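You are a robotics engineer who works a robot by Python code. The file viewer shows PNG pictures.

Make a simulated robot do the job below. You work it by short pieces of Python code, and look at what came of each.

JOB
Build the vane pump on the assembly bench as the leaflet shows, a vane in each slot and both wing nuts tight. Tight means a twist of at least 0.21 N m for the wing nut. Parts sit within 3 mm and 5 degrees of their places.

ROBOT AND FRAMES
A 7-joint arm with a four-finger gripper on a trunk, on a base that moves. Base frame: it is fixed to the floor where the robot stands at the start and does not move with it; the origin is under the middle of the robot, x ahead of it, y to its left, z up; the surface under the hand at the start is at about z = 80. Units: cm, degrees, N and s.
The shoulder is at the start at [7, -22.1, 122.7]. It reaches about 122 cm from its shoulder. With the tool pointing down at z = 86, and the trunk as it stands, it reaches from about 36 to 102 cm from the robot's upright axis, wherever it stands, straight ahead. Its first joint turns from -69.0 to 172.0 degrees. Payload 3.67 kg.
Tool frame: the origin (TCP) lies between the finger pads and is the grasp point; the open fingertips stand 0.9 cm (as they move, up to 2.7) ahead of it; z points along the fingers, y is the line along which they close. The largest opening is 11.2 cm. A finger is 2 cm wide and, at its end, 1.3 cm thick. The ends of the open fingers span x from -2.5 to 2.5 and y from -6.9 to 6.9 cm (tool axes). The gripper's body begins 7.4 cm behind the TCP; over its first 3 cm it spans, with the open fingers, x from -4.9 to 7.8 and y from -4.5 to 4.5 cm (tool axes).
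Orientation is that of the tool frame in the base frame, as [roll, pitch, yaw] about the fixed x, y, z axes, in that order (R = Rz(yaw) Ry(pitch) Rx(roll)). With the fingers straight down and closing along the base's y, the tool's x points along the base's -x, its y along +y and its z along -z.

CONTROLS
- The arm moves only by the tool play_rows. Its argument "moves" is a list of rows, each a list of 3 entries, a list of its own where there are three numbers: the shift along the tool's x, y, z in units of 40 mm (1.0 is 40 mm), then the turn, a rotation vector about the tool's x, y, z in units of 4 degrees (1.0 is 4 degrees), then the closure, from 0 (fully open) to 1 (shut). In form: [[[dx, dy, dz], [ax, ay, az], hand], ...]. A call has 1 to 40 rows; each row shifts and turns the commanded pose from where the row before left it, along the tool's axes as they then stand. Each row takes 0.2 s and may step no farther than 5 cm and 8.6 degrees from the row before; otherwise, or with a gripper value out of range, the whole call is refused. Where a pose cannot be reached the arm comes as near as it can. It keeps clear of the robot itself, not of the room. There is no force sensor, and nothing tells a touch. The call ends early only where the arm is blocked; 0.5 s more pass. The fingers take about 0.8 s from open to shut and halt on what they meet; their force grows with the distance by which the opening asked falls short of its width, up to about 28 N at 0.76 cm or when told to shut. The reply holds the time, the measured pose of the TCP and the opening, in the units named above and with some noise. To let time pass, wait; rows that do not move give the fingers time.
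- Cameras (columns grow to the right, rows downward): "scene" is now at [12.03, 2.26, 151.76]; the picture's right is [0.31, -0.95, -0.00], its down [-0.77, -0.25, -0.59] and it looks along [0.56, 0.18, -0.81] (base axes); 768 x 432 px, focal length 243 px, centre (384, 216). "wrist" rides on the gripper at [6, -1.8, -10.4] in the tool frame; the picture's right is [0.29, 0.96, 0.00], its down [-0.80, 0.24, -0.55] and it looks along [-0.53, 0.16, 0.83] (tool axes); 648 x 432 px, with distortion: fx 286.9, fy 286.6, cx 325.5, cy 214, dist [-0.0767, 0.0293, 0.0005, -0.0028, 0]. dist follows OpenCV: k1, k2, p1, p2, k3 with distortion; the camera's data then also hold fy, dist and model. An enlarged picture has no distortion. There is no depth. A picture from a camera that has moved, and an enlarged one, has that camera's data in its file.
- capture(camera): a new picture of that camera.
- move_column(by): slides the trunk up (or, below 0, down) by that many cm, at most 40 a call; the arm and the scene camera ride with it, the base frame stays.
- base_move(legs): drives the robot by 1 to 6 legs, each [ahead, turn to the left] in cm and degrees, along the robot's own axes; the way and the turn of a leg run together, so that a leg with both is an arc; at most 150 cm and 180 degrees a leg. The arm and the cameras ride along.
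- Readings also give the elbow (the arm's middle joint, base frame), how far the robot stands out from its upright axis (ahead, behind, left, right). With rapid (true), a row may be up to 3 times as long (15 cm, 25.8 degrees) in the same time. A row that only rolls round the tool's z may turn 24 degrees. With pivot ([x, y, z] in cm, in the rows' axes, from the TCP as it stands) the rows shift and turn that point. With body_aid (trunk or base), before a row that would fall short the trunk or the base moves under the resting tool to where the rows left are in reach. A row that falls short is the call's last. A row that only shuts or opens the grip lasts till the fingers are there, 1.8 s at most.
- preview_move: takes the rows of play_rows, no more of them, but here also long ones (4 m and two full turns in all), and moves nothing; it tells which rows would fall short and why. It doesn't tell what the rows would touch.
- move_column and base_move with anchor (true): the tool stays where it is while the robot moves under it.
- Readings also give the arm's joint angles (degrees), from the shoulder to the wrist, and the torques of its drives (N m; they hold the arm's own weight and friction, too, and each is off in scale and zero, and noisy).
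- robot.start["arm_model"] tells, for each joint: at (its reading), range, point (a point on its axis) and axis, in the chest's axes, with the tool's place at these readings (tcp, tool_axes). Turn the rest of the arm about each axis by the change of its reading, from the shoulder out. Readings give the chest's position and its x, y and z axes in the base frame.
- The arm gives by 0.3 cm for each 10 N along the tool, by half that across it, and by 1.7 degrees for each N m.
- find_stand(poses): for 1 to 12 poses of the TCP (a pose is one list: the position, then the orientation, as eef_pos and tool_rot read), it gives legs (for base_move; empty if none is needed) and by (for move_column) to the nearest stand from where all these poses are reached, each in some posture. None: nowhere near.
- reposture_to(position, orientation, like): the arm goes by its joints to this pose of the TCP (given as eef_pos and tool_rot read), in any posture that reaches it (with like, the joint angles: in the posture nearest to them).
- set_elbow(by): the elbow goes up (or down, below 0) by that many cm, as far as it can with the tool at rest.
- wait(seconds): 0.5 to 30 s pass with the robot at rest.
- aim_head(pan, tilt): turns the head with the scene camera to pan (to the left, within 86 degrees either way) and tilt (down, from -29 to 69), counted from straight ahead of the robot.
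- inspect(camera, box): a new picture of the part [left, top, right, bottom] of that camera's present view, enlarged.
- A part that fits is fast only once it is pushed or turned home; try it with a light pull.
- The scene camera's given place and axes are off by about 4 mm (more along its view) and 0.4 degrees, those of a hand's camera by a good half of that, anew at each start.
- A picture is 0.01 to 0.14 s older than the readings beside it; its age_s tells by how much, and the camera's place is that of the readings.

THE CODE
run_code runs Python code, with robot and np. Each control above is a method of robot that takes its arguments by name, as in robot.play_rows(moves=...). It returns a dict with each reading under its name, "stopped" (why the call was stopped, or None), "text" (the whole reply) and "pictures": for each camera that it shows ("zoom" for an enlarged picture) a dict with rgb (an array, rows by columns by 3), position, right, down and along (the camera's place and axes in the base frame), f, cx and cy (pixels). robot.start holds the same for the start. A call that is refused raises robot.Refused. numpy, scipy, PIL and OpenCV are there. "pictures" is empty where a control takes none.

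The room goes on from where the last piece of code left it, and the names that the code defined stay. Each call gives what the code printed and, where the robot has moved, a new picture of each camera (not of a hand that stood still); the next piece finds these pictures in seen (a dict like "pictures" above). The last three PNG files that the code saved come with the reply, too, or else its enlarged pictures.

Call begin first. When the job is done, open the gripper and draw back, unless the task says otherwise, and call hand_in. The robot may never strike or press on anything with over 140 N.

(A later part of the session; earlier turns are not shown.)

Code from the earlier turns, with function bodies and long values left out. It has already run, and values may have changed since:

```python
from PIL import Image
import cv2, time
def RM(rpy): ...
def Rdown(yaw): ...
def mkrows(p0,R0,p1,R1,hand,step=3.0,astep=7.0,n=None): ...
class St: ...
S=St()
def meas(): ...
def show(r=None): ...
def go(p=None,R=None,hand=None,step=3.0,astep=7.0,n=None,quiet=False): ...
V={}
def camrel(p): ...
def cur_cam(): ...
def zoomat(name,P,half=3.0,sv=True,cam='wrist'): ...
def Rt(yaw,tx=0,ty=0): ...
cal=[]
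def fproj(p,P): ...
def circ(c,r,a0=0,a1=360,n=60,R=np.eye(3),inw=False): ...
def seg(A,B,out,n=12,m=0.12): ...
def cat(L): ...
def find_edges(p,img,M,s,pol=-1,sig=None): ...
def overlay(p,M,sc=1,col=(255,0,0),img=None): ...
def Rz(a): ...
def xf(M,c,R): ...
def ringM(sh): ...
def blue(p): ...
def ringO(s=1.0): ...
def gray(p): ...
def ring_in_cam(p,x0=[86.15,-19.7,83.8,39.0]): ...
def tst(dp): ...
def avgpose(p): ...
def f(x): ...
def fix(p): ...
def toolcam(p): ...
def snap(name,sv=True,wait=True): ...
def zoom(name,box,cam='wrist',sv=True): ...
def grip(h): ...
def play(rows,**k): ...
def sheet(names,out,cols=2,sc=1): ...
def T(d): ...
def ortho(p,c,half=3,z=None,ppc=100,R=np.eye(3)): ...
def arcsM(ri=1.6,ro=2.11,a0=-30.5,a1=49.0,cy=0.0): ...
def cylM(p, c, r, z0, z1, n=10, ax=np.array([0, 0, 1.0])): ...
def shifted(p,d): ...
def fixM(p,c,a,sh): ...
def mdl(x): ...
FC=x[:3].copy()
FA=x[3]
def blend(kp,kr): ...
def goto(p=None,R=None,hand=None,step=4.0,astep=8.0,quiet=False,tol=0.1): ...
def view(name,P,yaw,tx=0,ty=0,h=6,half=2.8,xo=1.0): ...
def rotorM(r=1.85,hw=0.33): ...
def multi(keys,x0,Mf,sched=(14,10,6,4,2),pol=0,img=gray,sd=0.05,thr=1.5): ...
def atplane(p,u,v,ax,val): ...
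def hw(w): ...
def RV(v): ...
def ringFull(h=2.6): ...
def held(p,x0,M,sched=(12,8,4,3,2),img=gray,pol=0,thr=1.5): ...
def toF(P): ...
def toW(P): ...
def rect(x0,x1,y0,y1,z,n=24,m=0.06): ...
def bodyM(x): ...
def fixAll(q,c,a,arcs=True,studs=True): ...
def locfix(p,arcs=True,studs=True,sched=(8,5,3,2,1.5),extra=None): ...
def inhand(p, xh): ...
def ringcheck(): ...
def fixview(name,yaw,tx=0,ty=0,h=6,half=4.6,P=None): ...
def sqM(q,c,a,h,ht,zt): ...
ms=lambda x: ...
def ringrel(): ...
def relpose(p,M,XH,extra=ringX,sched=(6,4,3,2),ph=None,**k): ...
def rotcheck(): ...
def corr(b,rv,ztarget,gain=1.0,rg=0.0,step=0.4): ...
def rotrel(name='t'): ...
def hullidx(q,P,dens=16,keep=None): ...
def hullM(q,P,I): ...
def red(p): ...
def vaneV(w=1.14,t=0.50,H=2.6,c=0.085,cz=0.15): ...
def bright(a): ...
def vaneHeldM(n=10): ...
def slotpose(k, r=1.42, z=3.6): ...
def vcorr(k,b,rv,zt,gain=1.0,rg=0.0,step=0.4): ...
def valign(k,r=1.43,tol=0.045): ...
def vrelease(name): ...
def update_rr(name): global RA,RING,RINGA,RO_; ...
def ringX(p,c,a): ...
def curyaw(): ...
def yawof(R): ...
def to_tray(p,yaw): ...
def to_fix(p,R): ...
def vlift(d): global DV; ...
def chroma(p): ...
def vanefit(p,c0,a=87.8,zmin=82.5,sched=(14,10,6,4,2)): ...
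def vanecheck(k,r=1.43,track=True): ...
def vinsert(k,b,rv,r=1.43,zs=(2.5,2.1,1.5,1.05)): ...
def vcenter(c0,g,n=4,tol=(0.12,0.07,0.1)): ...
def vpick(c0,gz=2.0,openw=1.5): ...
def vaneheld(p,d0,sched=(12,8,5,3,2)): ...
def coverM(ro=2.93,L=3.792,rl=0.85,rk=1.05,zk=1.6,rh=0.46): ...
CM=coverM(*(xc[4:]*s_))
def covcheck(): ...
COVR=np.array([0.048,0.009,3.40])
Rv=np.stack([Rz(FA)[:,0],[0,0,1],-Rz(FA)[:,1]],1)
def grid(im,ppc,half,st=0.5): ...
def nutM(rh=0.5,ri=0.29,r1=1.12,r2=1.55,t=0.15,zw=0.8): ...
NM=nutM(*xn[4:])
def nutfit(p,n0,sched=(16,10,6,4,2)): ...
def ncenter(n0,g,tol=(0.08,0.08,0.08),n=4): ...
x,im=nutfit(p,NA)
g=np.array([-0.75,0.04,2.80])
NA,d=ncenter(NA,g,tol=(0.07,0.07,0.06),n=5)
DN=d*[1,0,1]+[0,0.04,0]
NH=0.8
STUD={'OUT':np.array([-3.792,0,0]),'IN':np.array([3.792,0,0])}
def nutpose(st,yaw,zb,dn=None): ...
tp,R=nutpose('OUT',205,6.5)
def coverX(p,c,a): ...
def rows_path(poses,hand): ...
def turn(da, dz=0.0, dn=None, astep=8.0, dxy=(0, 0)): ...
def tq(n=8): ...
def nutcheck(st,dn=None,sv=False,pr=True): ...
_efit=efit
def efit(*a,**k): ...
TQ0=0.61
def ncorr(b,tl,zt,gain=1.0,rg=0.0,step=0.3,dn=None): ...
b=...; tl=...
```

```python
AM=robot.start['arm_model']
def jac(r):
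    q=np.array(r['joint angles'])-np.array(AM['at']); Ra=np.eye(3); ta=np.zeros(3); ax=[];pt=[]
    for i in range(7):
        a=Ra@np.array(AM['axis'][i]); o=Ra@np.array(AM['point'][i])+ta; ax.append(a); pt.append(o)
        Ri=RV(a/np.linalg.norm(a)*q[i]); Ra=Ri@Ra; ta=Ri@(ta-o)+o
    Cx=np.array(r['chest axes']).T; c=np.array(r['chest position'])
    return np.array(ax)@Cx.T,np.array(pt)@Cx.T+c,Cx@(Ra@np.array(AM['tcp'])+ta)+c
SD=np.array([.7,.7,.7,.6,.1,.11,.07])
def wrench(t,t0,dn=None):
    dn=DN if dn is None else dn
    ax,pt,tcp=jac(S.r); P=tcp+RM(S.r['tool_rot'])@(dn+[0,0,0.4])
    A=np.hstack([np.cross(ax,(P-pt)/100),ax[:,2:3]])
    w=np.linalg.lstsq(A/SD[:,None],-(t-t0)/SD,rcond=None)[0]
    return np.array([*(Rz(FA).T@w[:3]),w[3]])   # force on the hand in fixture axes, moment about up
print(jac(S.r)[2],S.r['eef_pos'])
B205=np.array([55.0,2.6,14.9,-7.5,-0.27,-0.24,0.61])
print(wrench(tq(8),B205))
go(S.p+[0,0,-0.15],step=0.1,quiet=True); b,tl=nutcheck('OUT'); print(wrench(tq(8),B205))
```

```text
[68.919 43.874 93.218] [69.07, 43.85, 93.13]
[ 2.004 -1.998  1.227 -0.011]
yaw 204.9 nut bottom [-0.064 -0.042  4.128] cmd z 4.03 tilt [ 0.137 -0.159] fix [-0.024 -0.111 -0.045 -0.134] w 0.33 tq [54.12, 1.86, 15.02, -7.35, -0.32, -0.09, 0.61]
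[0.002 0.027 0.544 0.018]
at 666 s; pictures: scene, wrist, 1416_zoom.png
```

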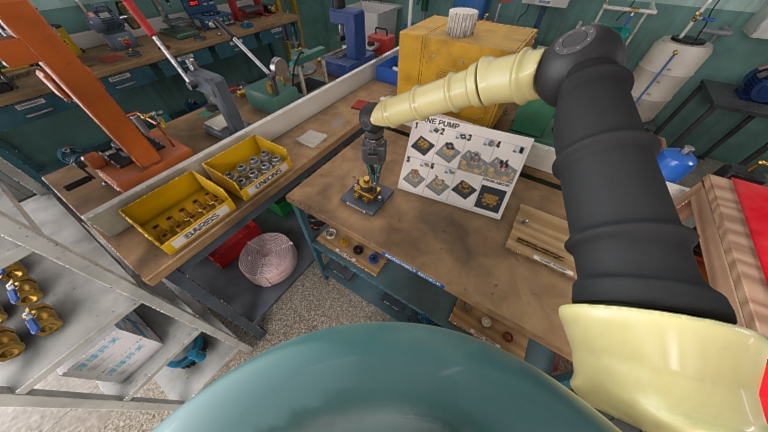

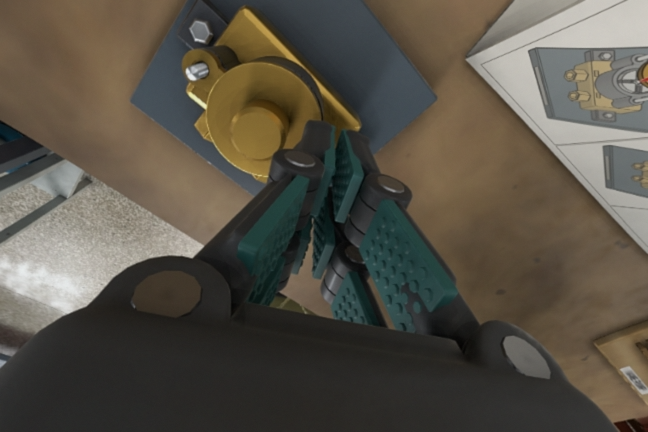

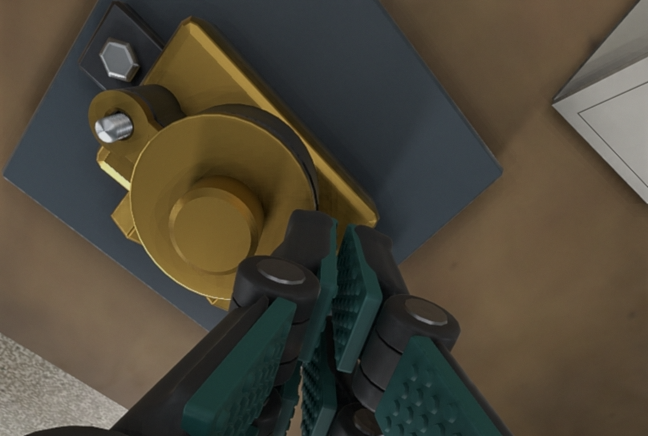

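```python
for i in range(4):
    go(S.p+[0,0,-0.13],step=0.1,quiet=True); b,tl=nutcheck('OUT'); w=wrench(tq(6),B205); print('   F',w)
    if w[2]>3.5: break
zoomat('sc2',toW(STUD['OUT']+[0,0,4.5]),2,cam='scene')
```

```text
yaw 204.9 nut bottom [-0.054 -0.046  4.014] cmd z 3.90 tilt [-0.046 -0.125] fix [-0.023  0.001 -0.021 -0.232] w 0.33 tq [53.4, 3.3, 13.59, -4.99, 0.17, -0.81, 0.59]
   F [ 2.087 -1.637  1.143 -0.019]
yaw 204.8 nut bottom [-0.022 -0.053  3.97 ] cmd z 3.77 tilt [-0.093 -0.026] fix [-0.015  0.014 -0.034 -0.269] w 0.33 tq [52.67, 2.01, 12.6, -6.11, 0.04, -0.69, 0.49]
   F [ 1.917 -1.552  3.408 -0.043]
yaw 204.8 nut bottom [-0.017 -0.038  3.954] cmd z 3.64 tilt [-0.094 -0.029] fix [-0.006  0.009 -0.018 -0.198] w 0.33 tq [50.92, 2.24, 13.49, -5.4, 0.18, -0.66, 0.5]
   F [ 1.651 -1.877  5.033 -0.008]
at 679 s; pictures: scene, wrist, sc2.png
```

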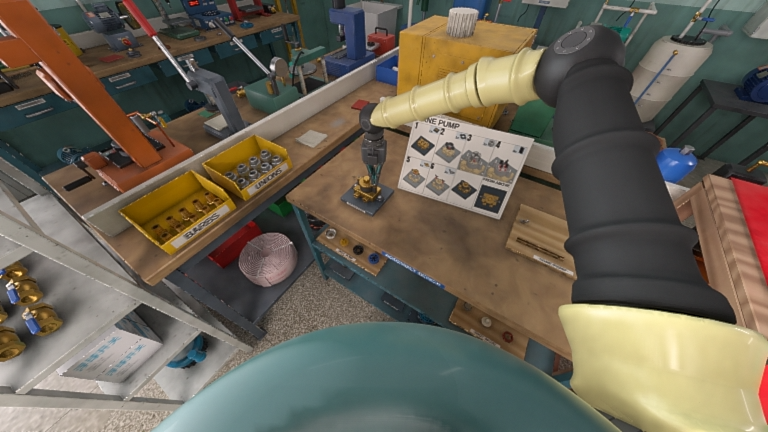

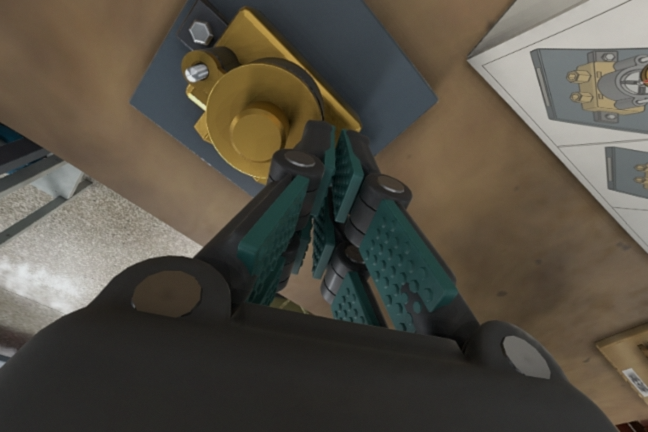

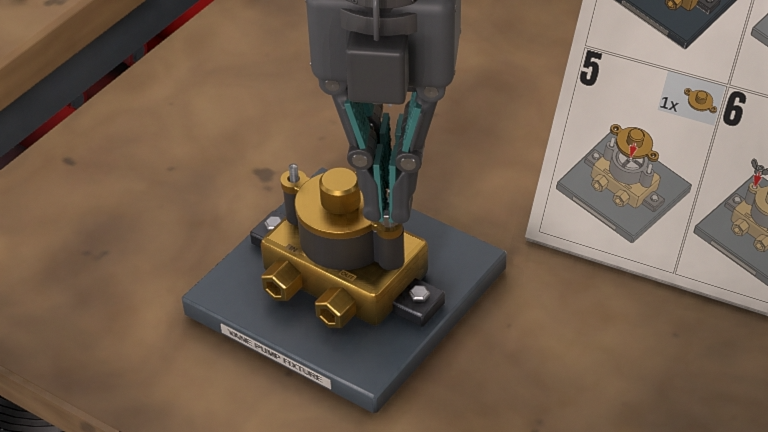

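```python
go(S.p+Rz(FA)@[0.03,-0.03,0.05],quiet=True)
for i in range(6):
    turn(-40,dz=-0.011); b,tl=nutcheck('OUT'); t=tq(4); print('   tq',t,'J7 load %.2f'%(t[6]-TQ0))
    if abs(t[6]-TQ0)>0.2: break
zoomat('sc2',toW(STUD['OUT']+[0,0,4.5]),2,cam='scene')
```

```text
yaw 164.9 nut bottom [-0.067 -0.036  3.965] cmd z 3.68 tilt [ 0.054 -0.017] fix [-0.059  0.025  0.005 -0.035] w 0.33 tq [51.53, 2.64, 11.01, -8.26, -0.55, -0.22, 0.66]
   tq [50.45   2.728 11.213 -7.88  -0.475 -0.227  0.69 ] J7 load 0.08
yaw 125.1 nut bottom [-0.038 -0.01   3.901] cmd z 3.67 tilt [ 0.041 -0.069] fix [-0.061 -0.005 -0.06  -0.132] w 0.33 tq [50.0, 3.69, 8.53, -8.11, -0.27, -0.29, 0.45]
   tq [49.15   3.21   9.65  -8.3   -0.315 -0.29   0.61 ] J7 load 0.00
yaw 85.0 nut bottom [-0.071 -0.013  3.786] cmd z 3.66 tilt [-0.197 -0.174] fix [ 0.005 -0.061 -0.006 -0.154] w 0.33 tq [50.78, 5.8, 8.08, -9.73, -0.47, -0.44, 0.7]
   tq [50.93   6.027  7.688 -9.98  -0.61  -0.26   0.645] J7 load 0.04
yaw 45.0 nut bottom [ 0.085 -0.032  3.723] cmd z 3.65 tilt [-0.105 -0.228] fix [-0.063 -0.099  0.199 -0.045] w 0.33 tq [49.69, 8.0, 4.93, -11.76, -0.63, -0.15, 0.47]
   tq [ 49.238   7.51    4.967 -10.54   -0.457  -0.172   0.62 ] J7 load 0.01
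yaw 4.8 nut bottom [0.1   0.005 3.742] cmd z 3.64 tilt [-0.283 -0.164] fix [-0.015 -0.208  0.143  0.575] w 0.33 tq [49.59, 10.54, -0.46, -10.81, -0.83, -0.63, 0.88]
   tq [ 50.862  11.275   0.01  -10.885  -0.735  -0.785   0.75 ] J7 load 0.14
yaw -34.9 nut bottom [0.04  0.008 3.908] cmd z 3.63 tilt [-0.282 -0.07 ] fix [ 0.016 -0.047 -0.02   0.043] w 0.33 tq [50.08, 12.17, -2.36, -10.22, -0.86, -0.61, 0.62]
   tq [ 49.55   12.795  -2.607 -11.143  -0.735  -0.63    0.615] J7 load 0.01
at 703 s; pictures: scene, wrist, sc2.png
```

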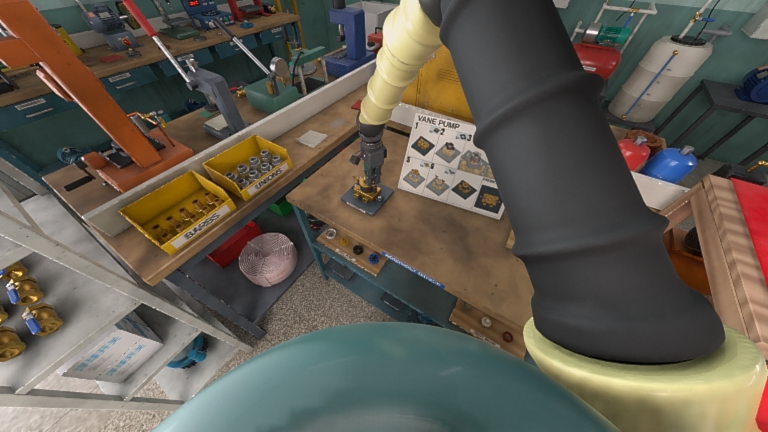

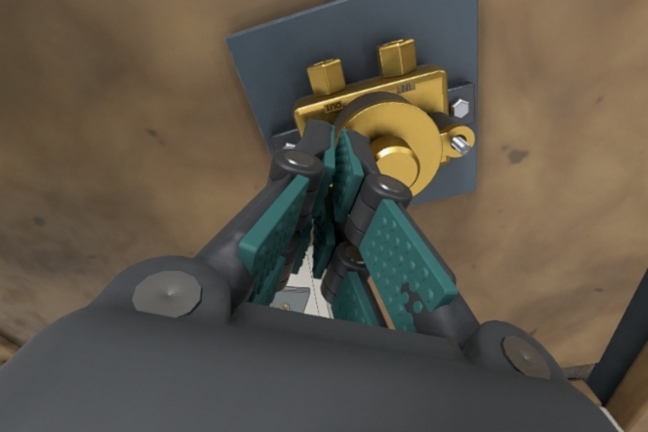

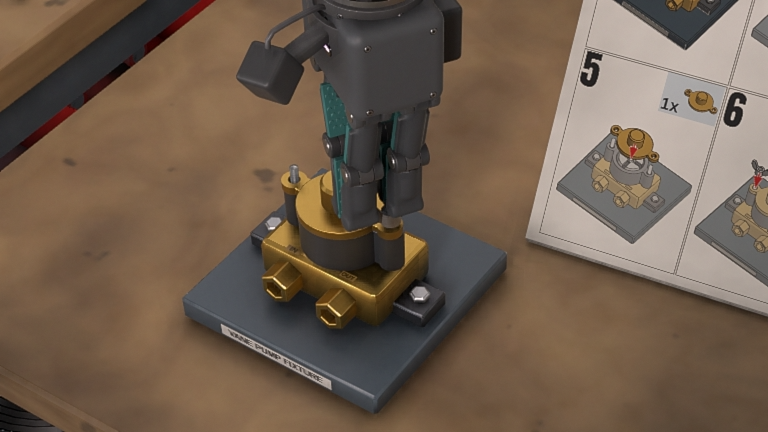

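```python
t0=tq(8); z0=nutcheck('OUT')[0][2]
for dz in (0.25,0.25):
    go(S.p+[0,0,dz],step=0.1,quiet=True); b,tl=nutcheck('OUT'); print('  rise',b[2]-z0,'dF',wrench(tq(8),t0))
```

```text
Traceback (most recent call last):
  File "code78", line 21, in nutcheck
    snap('tf',False); p=zoom('t',[130,0,520,260],sv=False)
    ~~~~^^^^^^^^^^^^
  File "code15", line 30, in snap
    p['tcp']=np.array(S.r['eef_pos']); p['R']=RM(S.r['tool_rot']); p['w']=S.r['width']; V[name]=fix(p)
                                                                                                ~~~^^^
  File "code15", line 21, in fix
    t,R=avgpose(p); p['T']=t; p['RT']=R
        ~~~~~~~^^^
  File "code15", line 7, in avgpose
    return 0.5*(o1-R@t0+p['tcp']),R
                   ~^~~
ValueError: matmul: Input operand 1 has a mismatch in its core dimension 0, with gufunc signature (n?,k),(k,m?)->(n?,m?) (size 7 is different from 3)
at 707 s; pictures: scene, wrist
```

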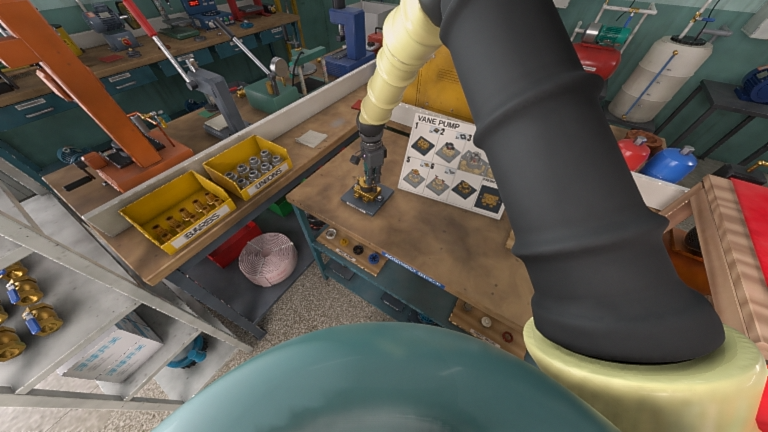

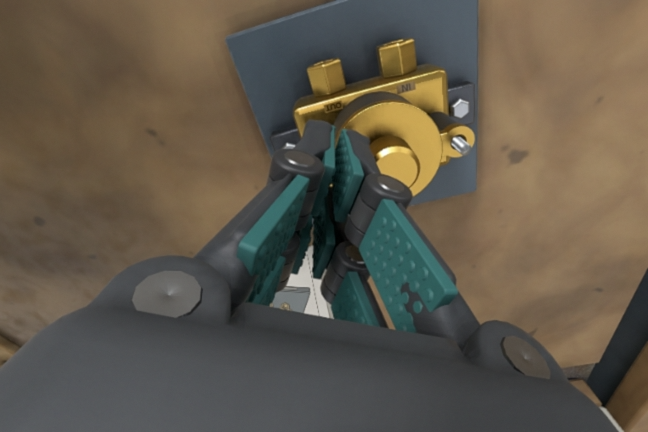

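```python
TB=t0.copy()
t0=np.mean([V[k]['R'].T@(V[k]['position0']-V[k]['tcp']) for k in cal],0); print(t0)
z0=nutcheck('OUT')[0][2]
for dz in (0.25,0.25):
    go(S.p+[0,0,dz],step=0.1,quiet=True); b,tl=nutcheck('OUT'); print('  rise',b[2]-z0,'dF',wrench(tq(8),TB))
```

```text
[  6.132  -1.757 -10.385]
yaw -34.9 nut bottom [0.033 0.011 3.923] cmd z 3.63 tilt [-0.28 -0.07] fix [ 0.025 -0.041 -0.034  0.039] w 0.33 tq [49.85, 12.47, -2.81, -11.53, -0.76, -0.61, 0.53]
yaw -34.9 nut bottom [0.015 0.018 3.956] cmd z 3.88 tilt [-0.227 -0.168] fix [ 0.028 -0.021 -0.063 -0.039] w 0.33 tq [54.09, 13.92, -2.08, -12.19, -0.63, -0.65, 0.56]
  rise 0.033094038282811766 dF [-0.057 -0.339 -6.469 -0.022]
yaw -34.9 nut bottom [-0.003  0.038  4.   ] cmd z 4.13 tilt [-0.322 -0.131] fix [ 0.055 -0.009 -0.106 -0.03 ] w 0.33 tq [54.22, 13.51, -1.46, -11.66, -0.49, -1.32, 0.63]
  rise 0.07687811659836585 dF [ 1.688 -2.445 -8.74  -0.025]
at 718 s; pictures: scene, wrist, 1524_zoom.png, 1528_zoom.png, 1540_zoom.png
```

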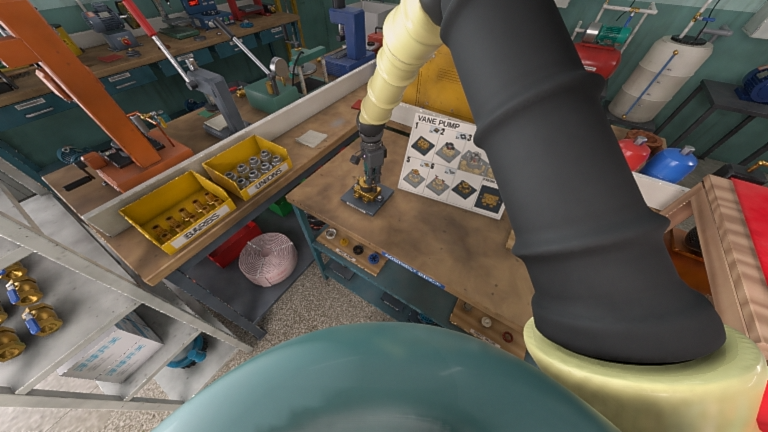

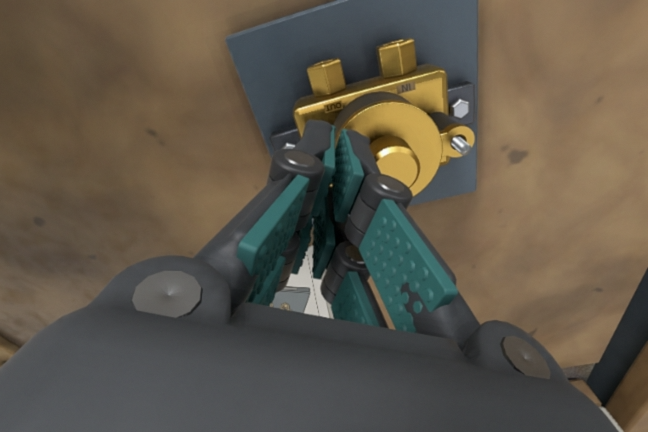

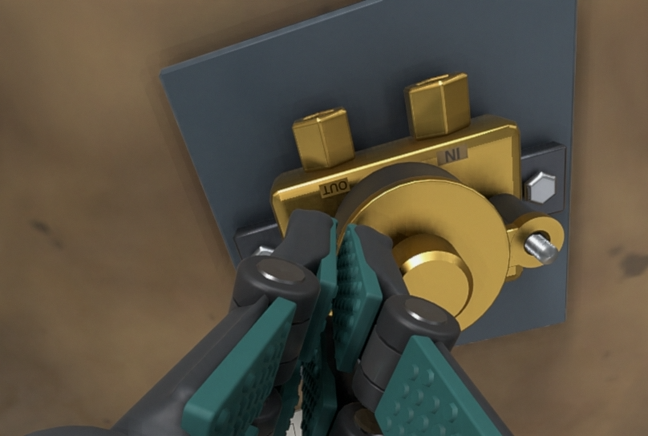

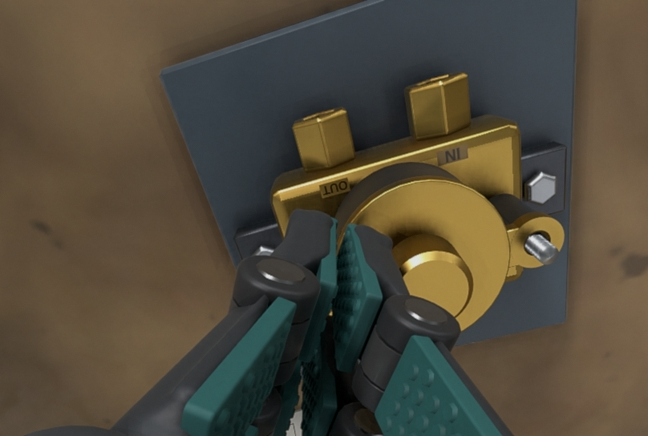

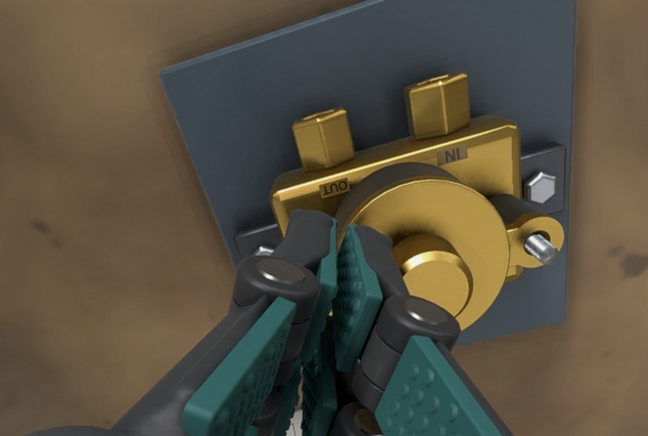

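```python
go(S.p+[0,0,-0.23],step=0.1,quiet=True)
print(grip(hw(1.3)))
go(S.p+[0,0,2.0],step=0.5,quiet=True)
def nutlook(st,a0,zb,name='nl',half=3.2):
    # fits the nut (height, wing angle) with the cover as reference
    P=toW(STUD[st]+[0,0,zb+NH]); snap('tf',False)
    p=zoomat(name+'w',toW(STUD[st]*0.4+[0,0,3.4]),5.5,sv=False)
    x,im=locfix(p,arcs=False,studs=False,extra=coverX,sched=(6,4,3,2,1.5))
    pz=shifted(zoomat(name,P,2.2,sv=False),FC-x[:3]); V[name+'s']=pz
    c=toW(STUD[st])
    y=efit([zb+NH,a0,0,0],lambda y:[(pz,xf(NM,c+[y[2],y[3],y[0]],Rz(y[1])))],[gray(pz)],sched=(16,12,8,4,3,2),pol=0,thr=2,prior=lambda y:[y[2]*100,y[3]*100,(y[0]-zb-NH)*2,(y[1]-a0)*0.02])
    print('nut bottom %.3f angle %.1f'%(y[0]-NH,y[1]),y[2:],'fix',x-[*FC,FA])
    return y[0]-NH,y[1],overlay(pz,xf(NM,c+[y[2],y[3],y[0]],Rz(y[1])))
grip(hw(6))
turn(90,dz=2.0)
zb,an,im=nutlook('OUT',-35,3.9); Image.fromarray(im).save('s1.png')
zoomat('sc2',toW(STUD['OUT']+[0,0,4.5]),2,cam='scene')
```

```text
1.28
nut bottom 3.757 angle -35.1 [0.001 0.02 ] fix [-0.015 -0.044 -0.006 -0.015]
at 725 s; pictures: scene, wrist, s1.png, sc2.png
```

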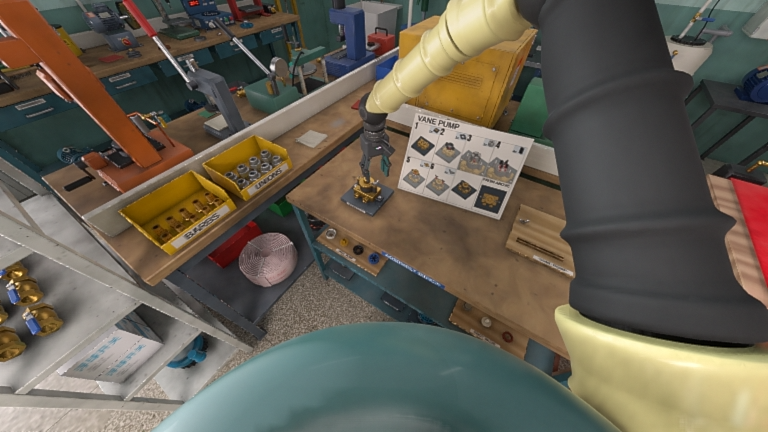

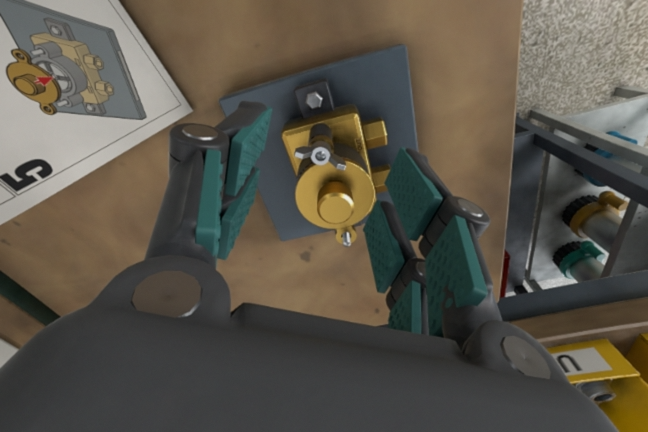

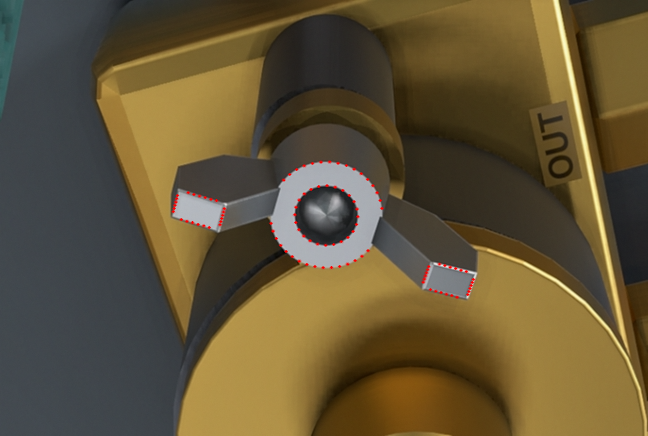

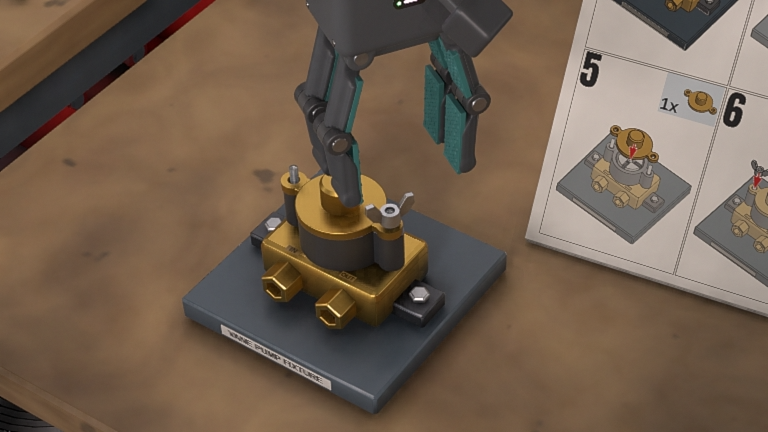

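```python
def sideview(sts,angs,out='s1.png'):
    P=toW([0,0,3.6]); grip(0)
    goto(S.p+[0,0,max(0,96-S.p[2])],quiet=True)
    if abs(curyaw())>100: goto(S.p,60,quiet=True)
    p=view('sv',P,0,0,-42,10,4.6); x,im=locfix(p,arcs=False,studs=False,extra=coverX,sched=(8,6,4,3,2,1.5)); print('fix',x-[*FC,FA])
    ims=[]
    for st,a in zip(sts,angs):
        pz=shifted(zoomat('sv'+st,toW(STUD[st]+[0,0,4.2]),1.7,sv=False),FC-x[:3]); c=toW(STUD[st]); V['sv'+st+'s']=pz
        if a is not None:
            best=None
            for z0 in (4.2,4.45,4.7):
                mk=lambda y:[(pz,xf(NM,c+[0,0,y[0]],Rz(y[1])))]
                y=efit([z0,a],mk,[gray(pz)],sched=(14,10,6,4,3,2),pol=0,thr=2)
                e,n,g_=find_edges(pz,gray(pz),mk(y)[0][1],1.5,0); sc=np.minimum(g_,8).mean()
                if best is None or sc>best[0]: best=(sc,y)
            y=best[1]; print(st,'hub top %.3f angle %.1f'%tuple(y),best[0])
            ims.append(overlay(pz,xf(NM,c+[0,0,y[0]],Rz(y[1])),img=bright(pz['rgb']))[::-1,::-1])
        ims.append(grid(bright(ortho(pz,c+[0,0,4.0],1.5,ppc=144,R=Rv)),144,1.5))
    sheet(ims,out)
sideview(['OUT'],[-35.1])
```

```text
fix [ 0.054 -0.099 -0.051 -0.105]
OUT hub top 4.622 angle -34.7 3.410638854880489
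at 731 s; pictures: scene, wrist, s1.png
```

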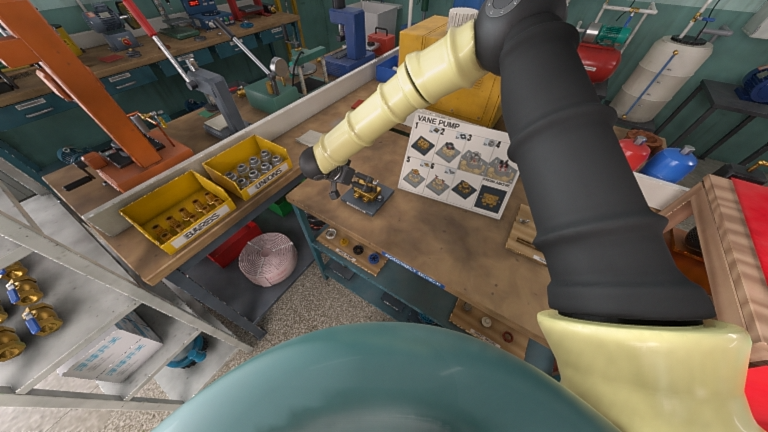

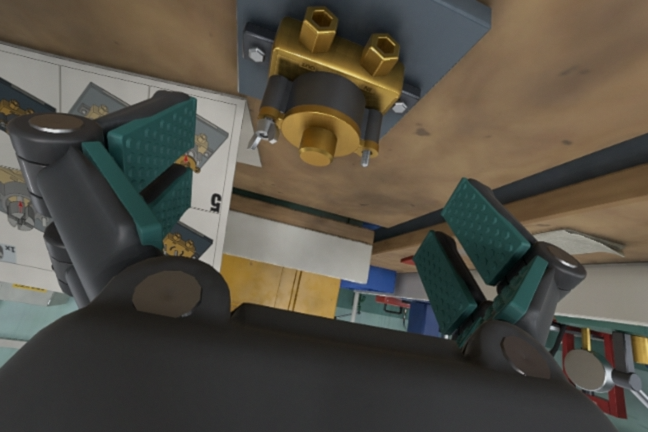

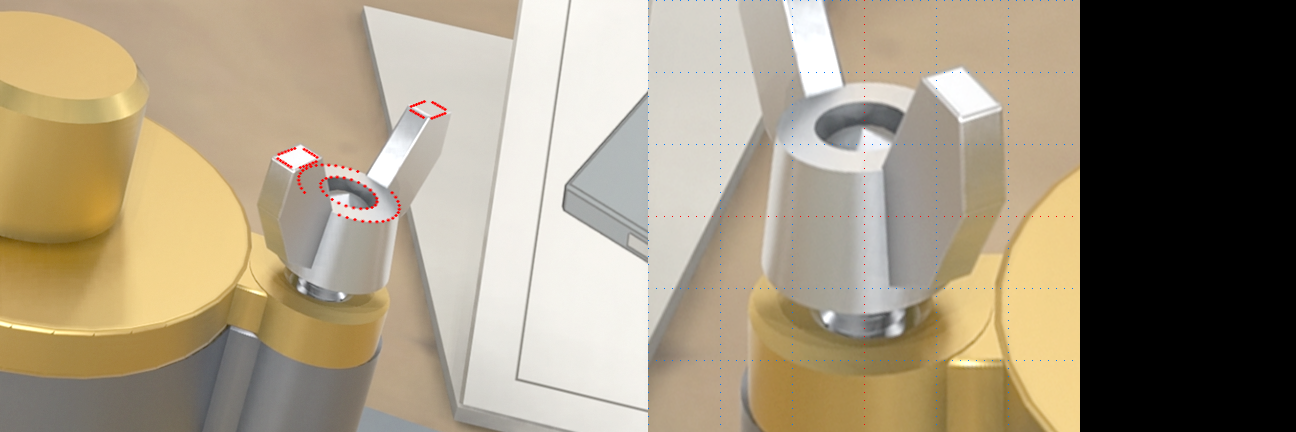

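```python
DNS={'OUT':np.array([-0.78,0.04,2.84]),'IN':np.array([0.78,0.04,2.84])}
NUT={'OUT':dict(z=4.62,a=145.0)}
def nut_in_tool(st):
    n0=np.array([*toW(STUD[st]+[0,0,NUT[st]['z']]),NUT[st]['a']])
    snap('tf',False); pw=zoom('t',[130,0,520,260],sv=False)
    x,im=locfix(pw,arcs=False,studs=False,extra=coverX,sched=(6,4,3,2,1.5))
    p=zoomat('t',n0[:3],2.2,sv=False)
    n,im=nutfit(p,n0); d=p['RT'].T@(n[:3]-p['T'])
    Image.fromarray(im).save('s1.png')
    return n,d,n[:3]-n0[:3],x-[*FC,FA]
def engage(st,verbose=True):
    global DN
    DN=DNS[st]; a=NUT[st]['a']; P=toW(STUD[st]+[0,0,NUT[st]['z']])
    hi=max(1.1,5.55-NUT[st]['z']-0.2)
    # swing back above the knob
    Pc=S.p+S.R@DN
    assert Pc[2]>P[2]+hi-0.15
    if abs(S.hand-hw(1.7))>1e-6: grip(hw(1.7))
    e=P+[0,0,hi]-Pc
    turn(a-curyaw(),dz=e[2],dxy=e[:2]); blend(0.3,0.3)
    for it in range(4):
        n,d,off,fx_=nut_in_tool(st); da=(n[3]-yawof(V['t']['RT'])+90)%180-90
        e=d-DN-[0,0,hi]
        if verbose: print('  above: err',e,'da %.1f'%da,'off',off[:2],'fix',fx_)
        assert np.abs(off).max()<0.3 and abs(da)<25
        if np.abs(e[:2]).max()<0.12 and abs(da)<4: break
        turn(da,dxy=(S.R@e)[:2]*0.8)
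    else: raise RuntimeError('not centred')
    turn(da,dz=-(hi+e[2]*0.6),dxy=(S.R@e)[:2]*0.6,astep=max(abs(da),0.01)/4)
    n,d,off,fx_=nut_in_tool(st); e=d-DN; da=(n[3]-yawof(V['t']['RT'])+90)%180-90
    if verbose: print('  down: err',e,'da %.1f'%da,'off',off[:2])
    assert np.abs(e).max()<0.3 and abs(da)<6
    if np.abs(e).max()>0.08: go(S.p+S.R@e*0.7,quiet=True)
    NUT[st]['a']=curyaw()+da
    return grip(hw(0.8))
def rundown(st,yend=-12,stepa=15,wlim=0.07):
    w0=S.r['width']; y0=curyaw(); log=[]
    while curyaw()>yend+0.5:
        da=-min(stepa,curyaw()-yend); turn(da,dz=da/360*0.1)
        w=S.r['width']; log.append('%d:%.2f/%.2f'%(curyaw(),w,S.r['joint torques'][6]-TQ0))
        if w-w0>wlim or S.r['joint torques'][6]-TQ0>0.25: print(' '.join(log)); print('LOAD'); NUT[st]['z']-=(y0-curyaw())/3600; return False
    print(' '.join(log)); NUT[st]['z']-=(y0-curyaw()-9)/3600; NUT[st]['a']=curyaw()+9+180
    return True
def disengage(st):
    turn(8); grip(hw(1.3)); go(S.p+[0,0,max(1.1,5.55-NUT[st]['z']-0.2)+0.05],step=0.4,quiet=True)
DN=DNS['OUT']
goto((65,45,97),30,quiet=True)
tp,R=nutpose('OUT',100,6.5); goto(tp,R,hand=hw(1.7))
print(engage('OUT'))
ok=rundown('OUT')
if ok: disengage('OUT')
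print(NUT)
```

```text
t 735.2 pos [68.48, 42.8, 95.24] rot [179.9, 0.0, -80.2] yaw 99.8 w 1.68 J [101.8, 19.4, 66.5, 86.4, -76.9, -71.6, -7.2] tq [55.17, 1.07, 16.9, -4.64, -0.15, -0.23, 0.66] stop None
  above: err [ 0.16   0.032 -0.065] da -0.5 off [-0.1   -0.084] fix [-0.137 -0.023 -0.063  0.04 ]
  above: err [ 0.041  0.01  -0.103] da -0.2 off [-0.007 -0.084] fix [-0.049 -0.018 -0.066  0.002]
  down: err [-0.046 -0.022  0.101] da -0.0 off [ 0.007 -0.058]
0.77
129:0.79/0.02 114:0.79/-0.15 99:0.75/-0.13 84:0.75/0.09 69:0.82/0.12 54:0.78/0.23 39:0.82/0.12 24:0.76/-0.05 9:0.76/-0.13 -5:0.76/0.05 -12:0.76/-0.09
{'OUT': {'z': np.float64(4.579072094796985), 'a': np.float64(177.0)}}
at 752 s; pictures: scene, wrist, s1.png
```

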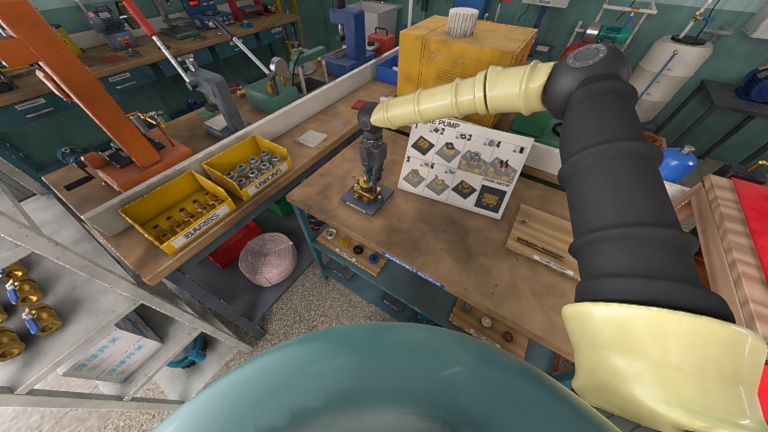

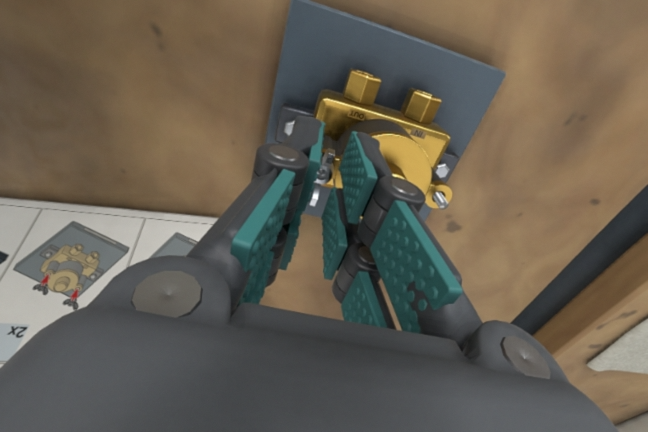

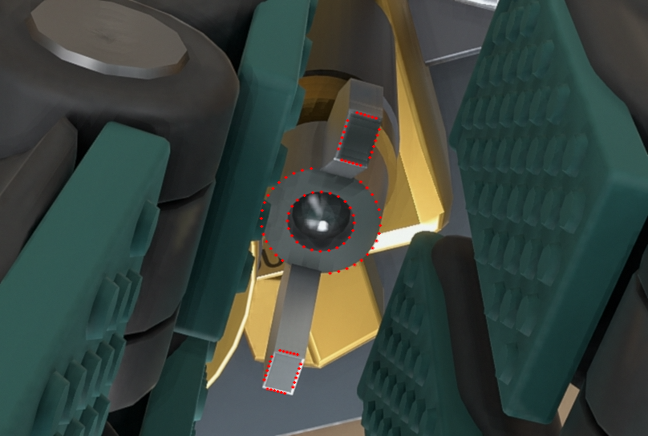

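```python
def rundown(st,yend=-12,stepa=15,wlim=0.10):
    w0=0.78; y0=curyaw(); log=[]
    while curyaw()>yend+0.5:
        da=-min(stepa,curyaw()-yend); turn(da,dz=da/360*0.1)
        w=S.r['width']; t=S.r['joint torques'][6]-TQ0
        if t>0.15 or w-w0>0.06: t=tq(4)[6]-TQ0; w=robot.wait(seconds=0.5)['width']
        log.append('%d:%.2f/%.2f'%(curyaw(),w,t))
        if w-w0>wlim or t>0.17: print(' '.join(log)); print('LOAD'); NUT[st]['z']-=(y0-curyaw())/3600; return False
    print(' '.join(log)); NUT[st]['z']-=(y0-curyaw()-9)/3600; NUT[st]['a']=curyaw()+9+180
    return True
for k in range(3):
    engage('OUT'); ok=rundown('OUT')
    if not ok: break
    disengage('OUT')
print(NUT,S.r['elbow'])
```

```text
above: err [0.09  0.125 0.033] da -4.1 off [-0.007 -0.1  ] fix [-0.027 -0.082 -0.003 -0.161]
  above: err [ 0.07  -0.05  -0.106] da -0.3 off [-0.028 -0.035] fix [-0.088 -0.013 -0.059 -0.297]
  down: err [-0.06  -0.127  0.135] da 5.7 off [ 0.039 -0.03 ]
157:0.71/-0.04 142:0.71/-0.03 127:0.71/0.14 112:0.71/0.05 97:0.71/-0.10 82:0.71/0.13 67:0.71/0.05 52:0.71/0.08 37:0.71/0.00 22:0.71/0.07 7:0.71/0.13 -7:0.71/0.08 -12:0.71/-0.04
  above: err [ 0.121 -0.056  0.091] da -1.8 off [-0.03  -0.016] fix [-0.037 -0.003  0.034 -0.052]
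  above: err [-0.01  -0.023  0.164] da -0.3 off [-0.052 -0.043] fix [-0.048 -0.03   0.054 -0.192]
  down: err [0.007 0.082 0.044] da 0.2 off [ 0.011 -0.053]
159:0.83/0.01 144:0.83/-0.12 129:0.83/0.04 114:0.83/0.12 99:0.83/-0.05 84:0.83/0.04 69:0.83/0.05 54:0.83/0.07 39:0.79/0.05 24:0.87/0.07 9:0.79/0.11 -5:0.85/0.07 -12:0.85/0.06
  above: err [ 0.118 -0.064  0.242] da -2.2 off [-0.088 -0.039] fix [-0.047 -0.021  0.11  -0.215]
  down: err [ 0.062 -0.017 -0.093] da 0.1 off [ 0.091 -0.118]
159:0.85/0.03 144:0.78/0.04 129:0.84/-0.03 114:0.84/-0.11 99:0.82/0.05 84:0.82/-0.04 69:0.85/0.04 54:0.78/-0.18 39:0.78/-0.15 24:0.80/0.06 9:0.80/-0.03 -5:0.81/-0.02 -12:0.84/0.01
{'OUT': {'z': np.float64(4.431526673755581), 'a': np.float64(177.0)}} [65.41, -0.66, 135.0]
at 840 s; pictures: scene, wrist, s1.png
```

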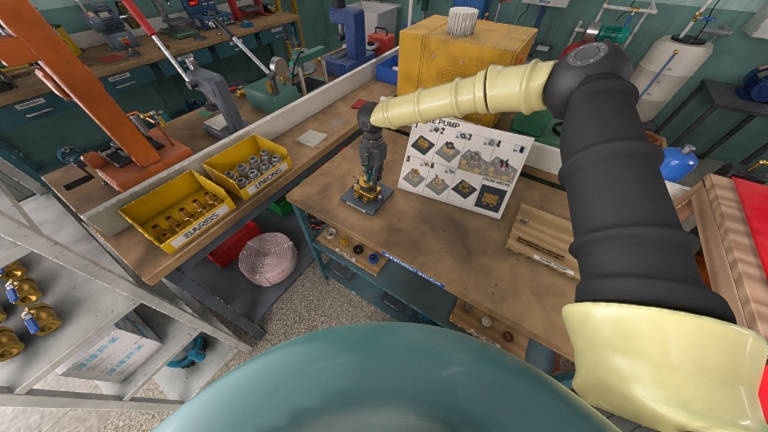

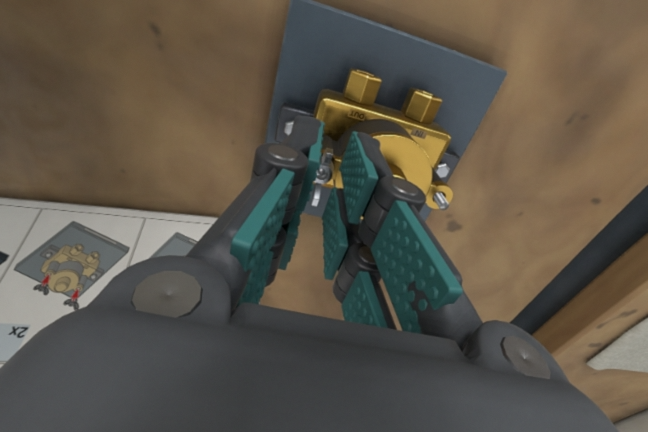

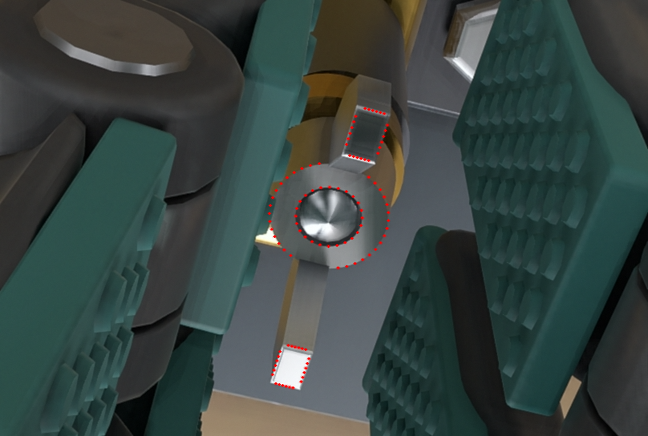

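```python
for k in range(3):
    engage('OUT'); ok=rundown('OUT',stepa=10,wlim=0.12)
    if not ok: break
    disengage('OUT')
print(NUT,curyaw())
if not ok: print(tq(10)[6]-TQ0,robot.wait(seconds=0.5)['width'])
```

```text
above: err [ 0.118 -0.065  0.082] da -0.2 off [ 0.007 -0.005] fix [-0.041  0.012 -0.053 -0.373]
  down: err [ 0.017 -0.005  0.011] da -0.3 off [ 0.021 -0.025]
166:0.83/0.04 156:0.79/0.05 146:0.85/0.08 136:0.85/0.05 126:0.81/0.07 116:0.85/-0.02 106:0.80/-0.06 96:0.85/0.05 86:0.85/-0.02 76:0.79/0.01 66:0.79/0.12 56:0.83/0.03 46:0.81/0.01 36:0.84/0.04 26:0.84/-0.06 16:0.81/0.05 6:0.84/0.07 -3:0.84/0.03 -12:0.84/-0.02
  above: err [0.244 0.01  0.087] da -0.9 off [ 0.083 -0.096] fix [ 0.035 -0.077 -0.059 -0.09 ]
  above: err [ 0.081 -0.011  0.062] da 0.2 off [ 0.092 -0.08 ] fix [ 0.034 -0.054 -0.04  -0.234]
  down: err [-0.023 -0.018  0.087] da 0.3 off [ 0.054 -0.107]
166:0.84/-0.10 156:0.84/-0.03 146:0.79/0.05 136:0.83/0.06 126:0.83/0.01 116:0.83/0.02 106:0.83/-0.02 96:0.83/-0.07 86:0.80/-0.08 76:0.80/-0.07 66:0.80/0.01 56:0.83/-0.09 46:0.82/0.11 36:0.83/-0.02 26:0.83/0.11 16:0.81/-0.08 6:0.83/0.05 -3:0.83/-0.13 -12:0.82/-0.14
  above: err [0.29  0.061 0.154] da -0.9 off [ 0.026 -0.099] fix [-0.003 -0.079 -0.019 -0.332]
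  above: err [ 0.08  -0.066  0.064] da -0.3 off [ 0.039 -0.124] fix [-0.024 -0.11  -0.06  -0.306]
  down: err [-0.077  0.118  0.073] da 0.2 off [-0.013 -0.047]
165:0.82/-0.07 155:0.82/0.05 145:0.82/-0.04 135:0.82/0.07 125:0.86/-0.01 115:0.82/0.04 105:0.83/0.11 95:0.78/0.04 85:0.78/0.02 75:0.78/-0.01 65:0.85/0.04 55:0.85/0.07 45:0.90/0.12 35:0.96/0.12
LOAD
{'OUT': {'z': np.float64(4.2928592963518035), 'a': np.float64(176.01514627361334)}} 35.796484981311835
0.08900000000000008 0.87
at 958 s; pictures: scene, wrist, s1.png
```

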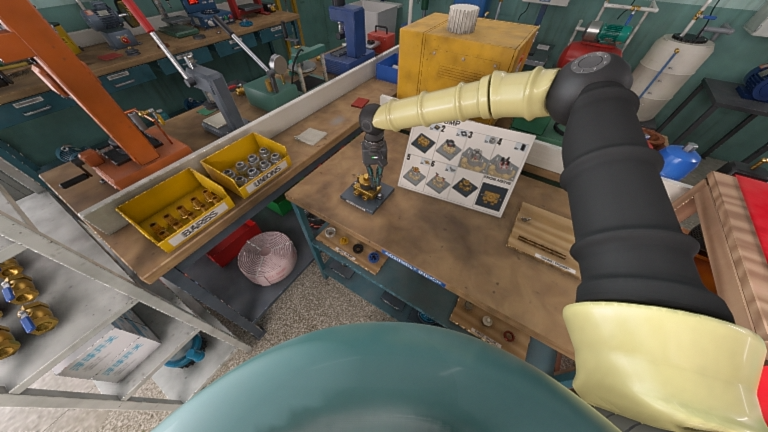

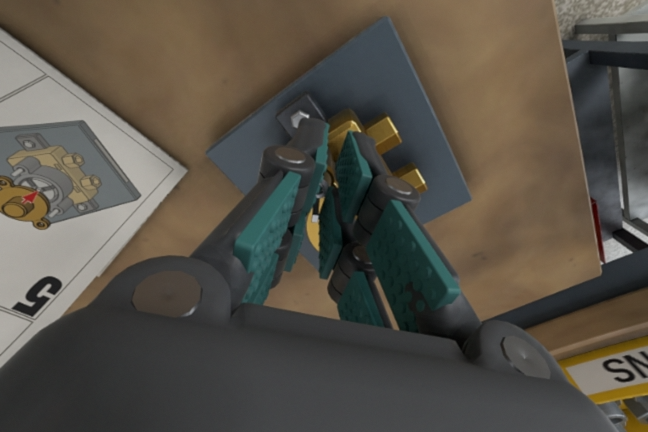

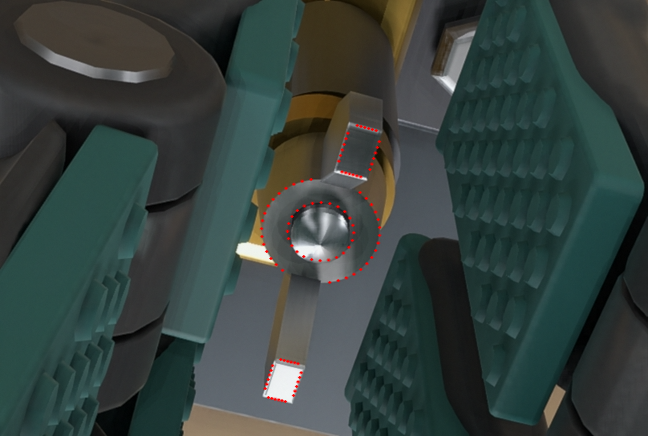

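```python
def twist(n=12):
    rs=[robot.wait(seconds=0.5) for i in range(n)]; S.r=rs[-1]
    t=np.mean([r['joint torques'] for r in rs],0); w=np.mean([r['width'] for r in rs])
    ax,pt,tcp=jac(S.r); P=tcp+RM(S.r['tool_rot'])@(DN+[0,0,-0.5])
    A=np.hstack([np.cross(ax,(P-pt)/100)[:,:2],ax[:,2:3]])[4:]
    f=np.linalg.solve(A,-(t[4:]-[-0.29,-0.21,TQ0]))
    print('yaw %.1f (meas %.1f) w %.2f J7 load %.3f  twist %.3f side F'%(curyaw(),yawof(RM(S.r['tool_rot'])),w,t[6]-TQ0,f[2]),f[:2])
    return f[2],w
m,w=twist()
while m<0.33 and w<1.3 and curyaw()>-20:
    turn(-5); m,w=twist()
```

```text
yaw 35.8 (meas 36.0) w 0.82 J7 load 0.117  twist 0.095 side F [-2.046  1.97 ]
yaw 30.8 (meas 31.0) w 0.89 J7 load 0.113  twist 0.090 side F [-3.837  0.888]
yaw 25.8 (meas 26.1) w 0.91 J7 load 0.138  twist 0.107 side F [-2.532  3.227]
yaw 20.8 (meas 21.3) w 0.91 J7 load 0.154  twist 0.119 side F [-2.378  3.806]
yaw 15.8 (meas 15.9) w 0.90 J7 load 0.180  twist 0.139 side F [-2.722  4.623]
yaw 10.8 (meas 10.9) w 0.91 J7 load 0.191  twist 0.145 side F [-2.891  5.303]
yaw 5.8 (meas 6.0) w 0.95 J7 load 0.198  twist 0.159 side F [-2.78   4.629]
yaw 0.8 (meas 1.2) w 0.97 J7 load 0.156  twist 0.134 side F [-1.319  2.75 ]
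yaw -4.2 (meas -4.1) w 0.97 J7 load 0.211  twist 0.168 side F [-0.131  5.401]
yaw -9.2 (meas -8.9) w 0.63 J7 load 0.208  twist 0.165 side F [0.171 5.53 ]
yaw -14.2 (meas -13.9) w 0.68 J7 load 0.255  twist 0.215 side F [0.111 5.226]
yaw -19.2 (meas -19.0) w 0.69 J7 load 0.222  twist 0.198 side F [-0.238  3.318]
yaw -24.2 (meas -24.0) w 0.72 J7 load 0.238  twist 0.206 side F [1.831 3.613]
at 1044 s; pictures: scene, wrist
```

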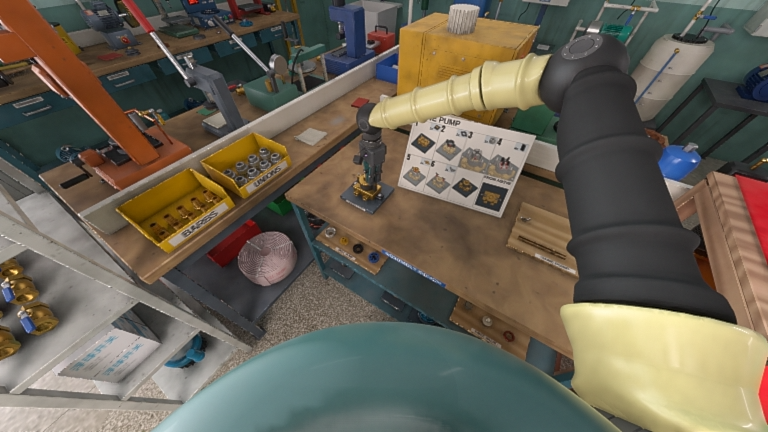

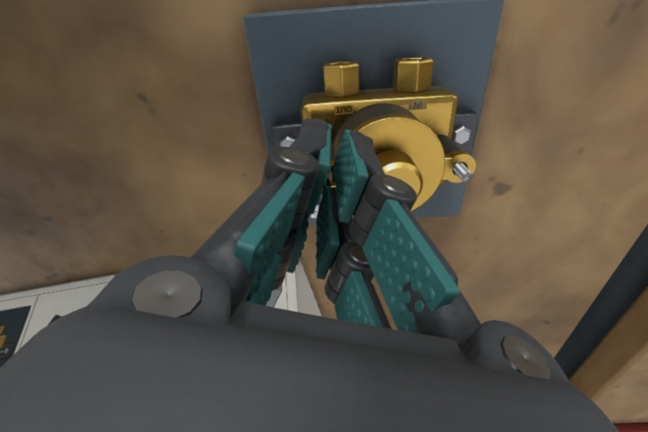

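```python
turn(6); print(grip(hw(1.3))); go(S.p+[0,0,1.4],step=0.4,quiet=True)
grip(hw(5)); go(S.p+[0,0,1.5],quiet=True)
zb,an,im=nutlook('OUT',-12,3.5); Image.fromarray(im).save('s2.png')
sideview(['OUT'],[an])
```

```text
1.29
nut bottom 3.510 angle -6.3 [-0.001  0.005] fix [ 0.068 -0.155 -0.001 -0.113]
fix [ 0.059 -0.042  0.021 -0.296]
OUT hub top 4.277 angle -2.1 2.5319927552756165
at 1052 s; pictures: scene, wrist, s2.png, s1.png
```

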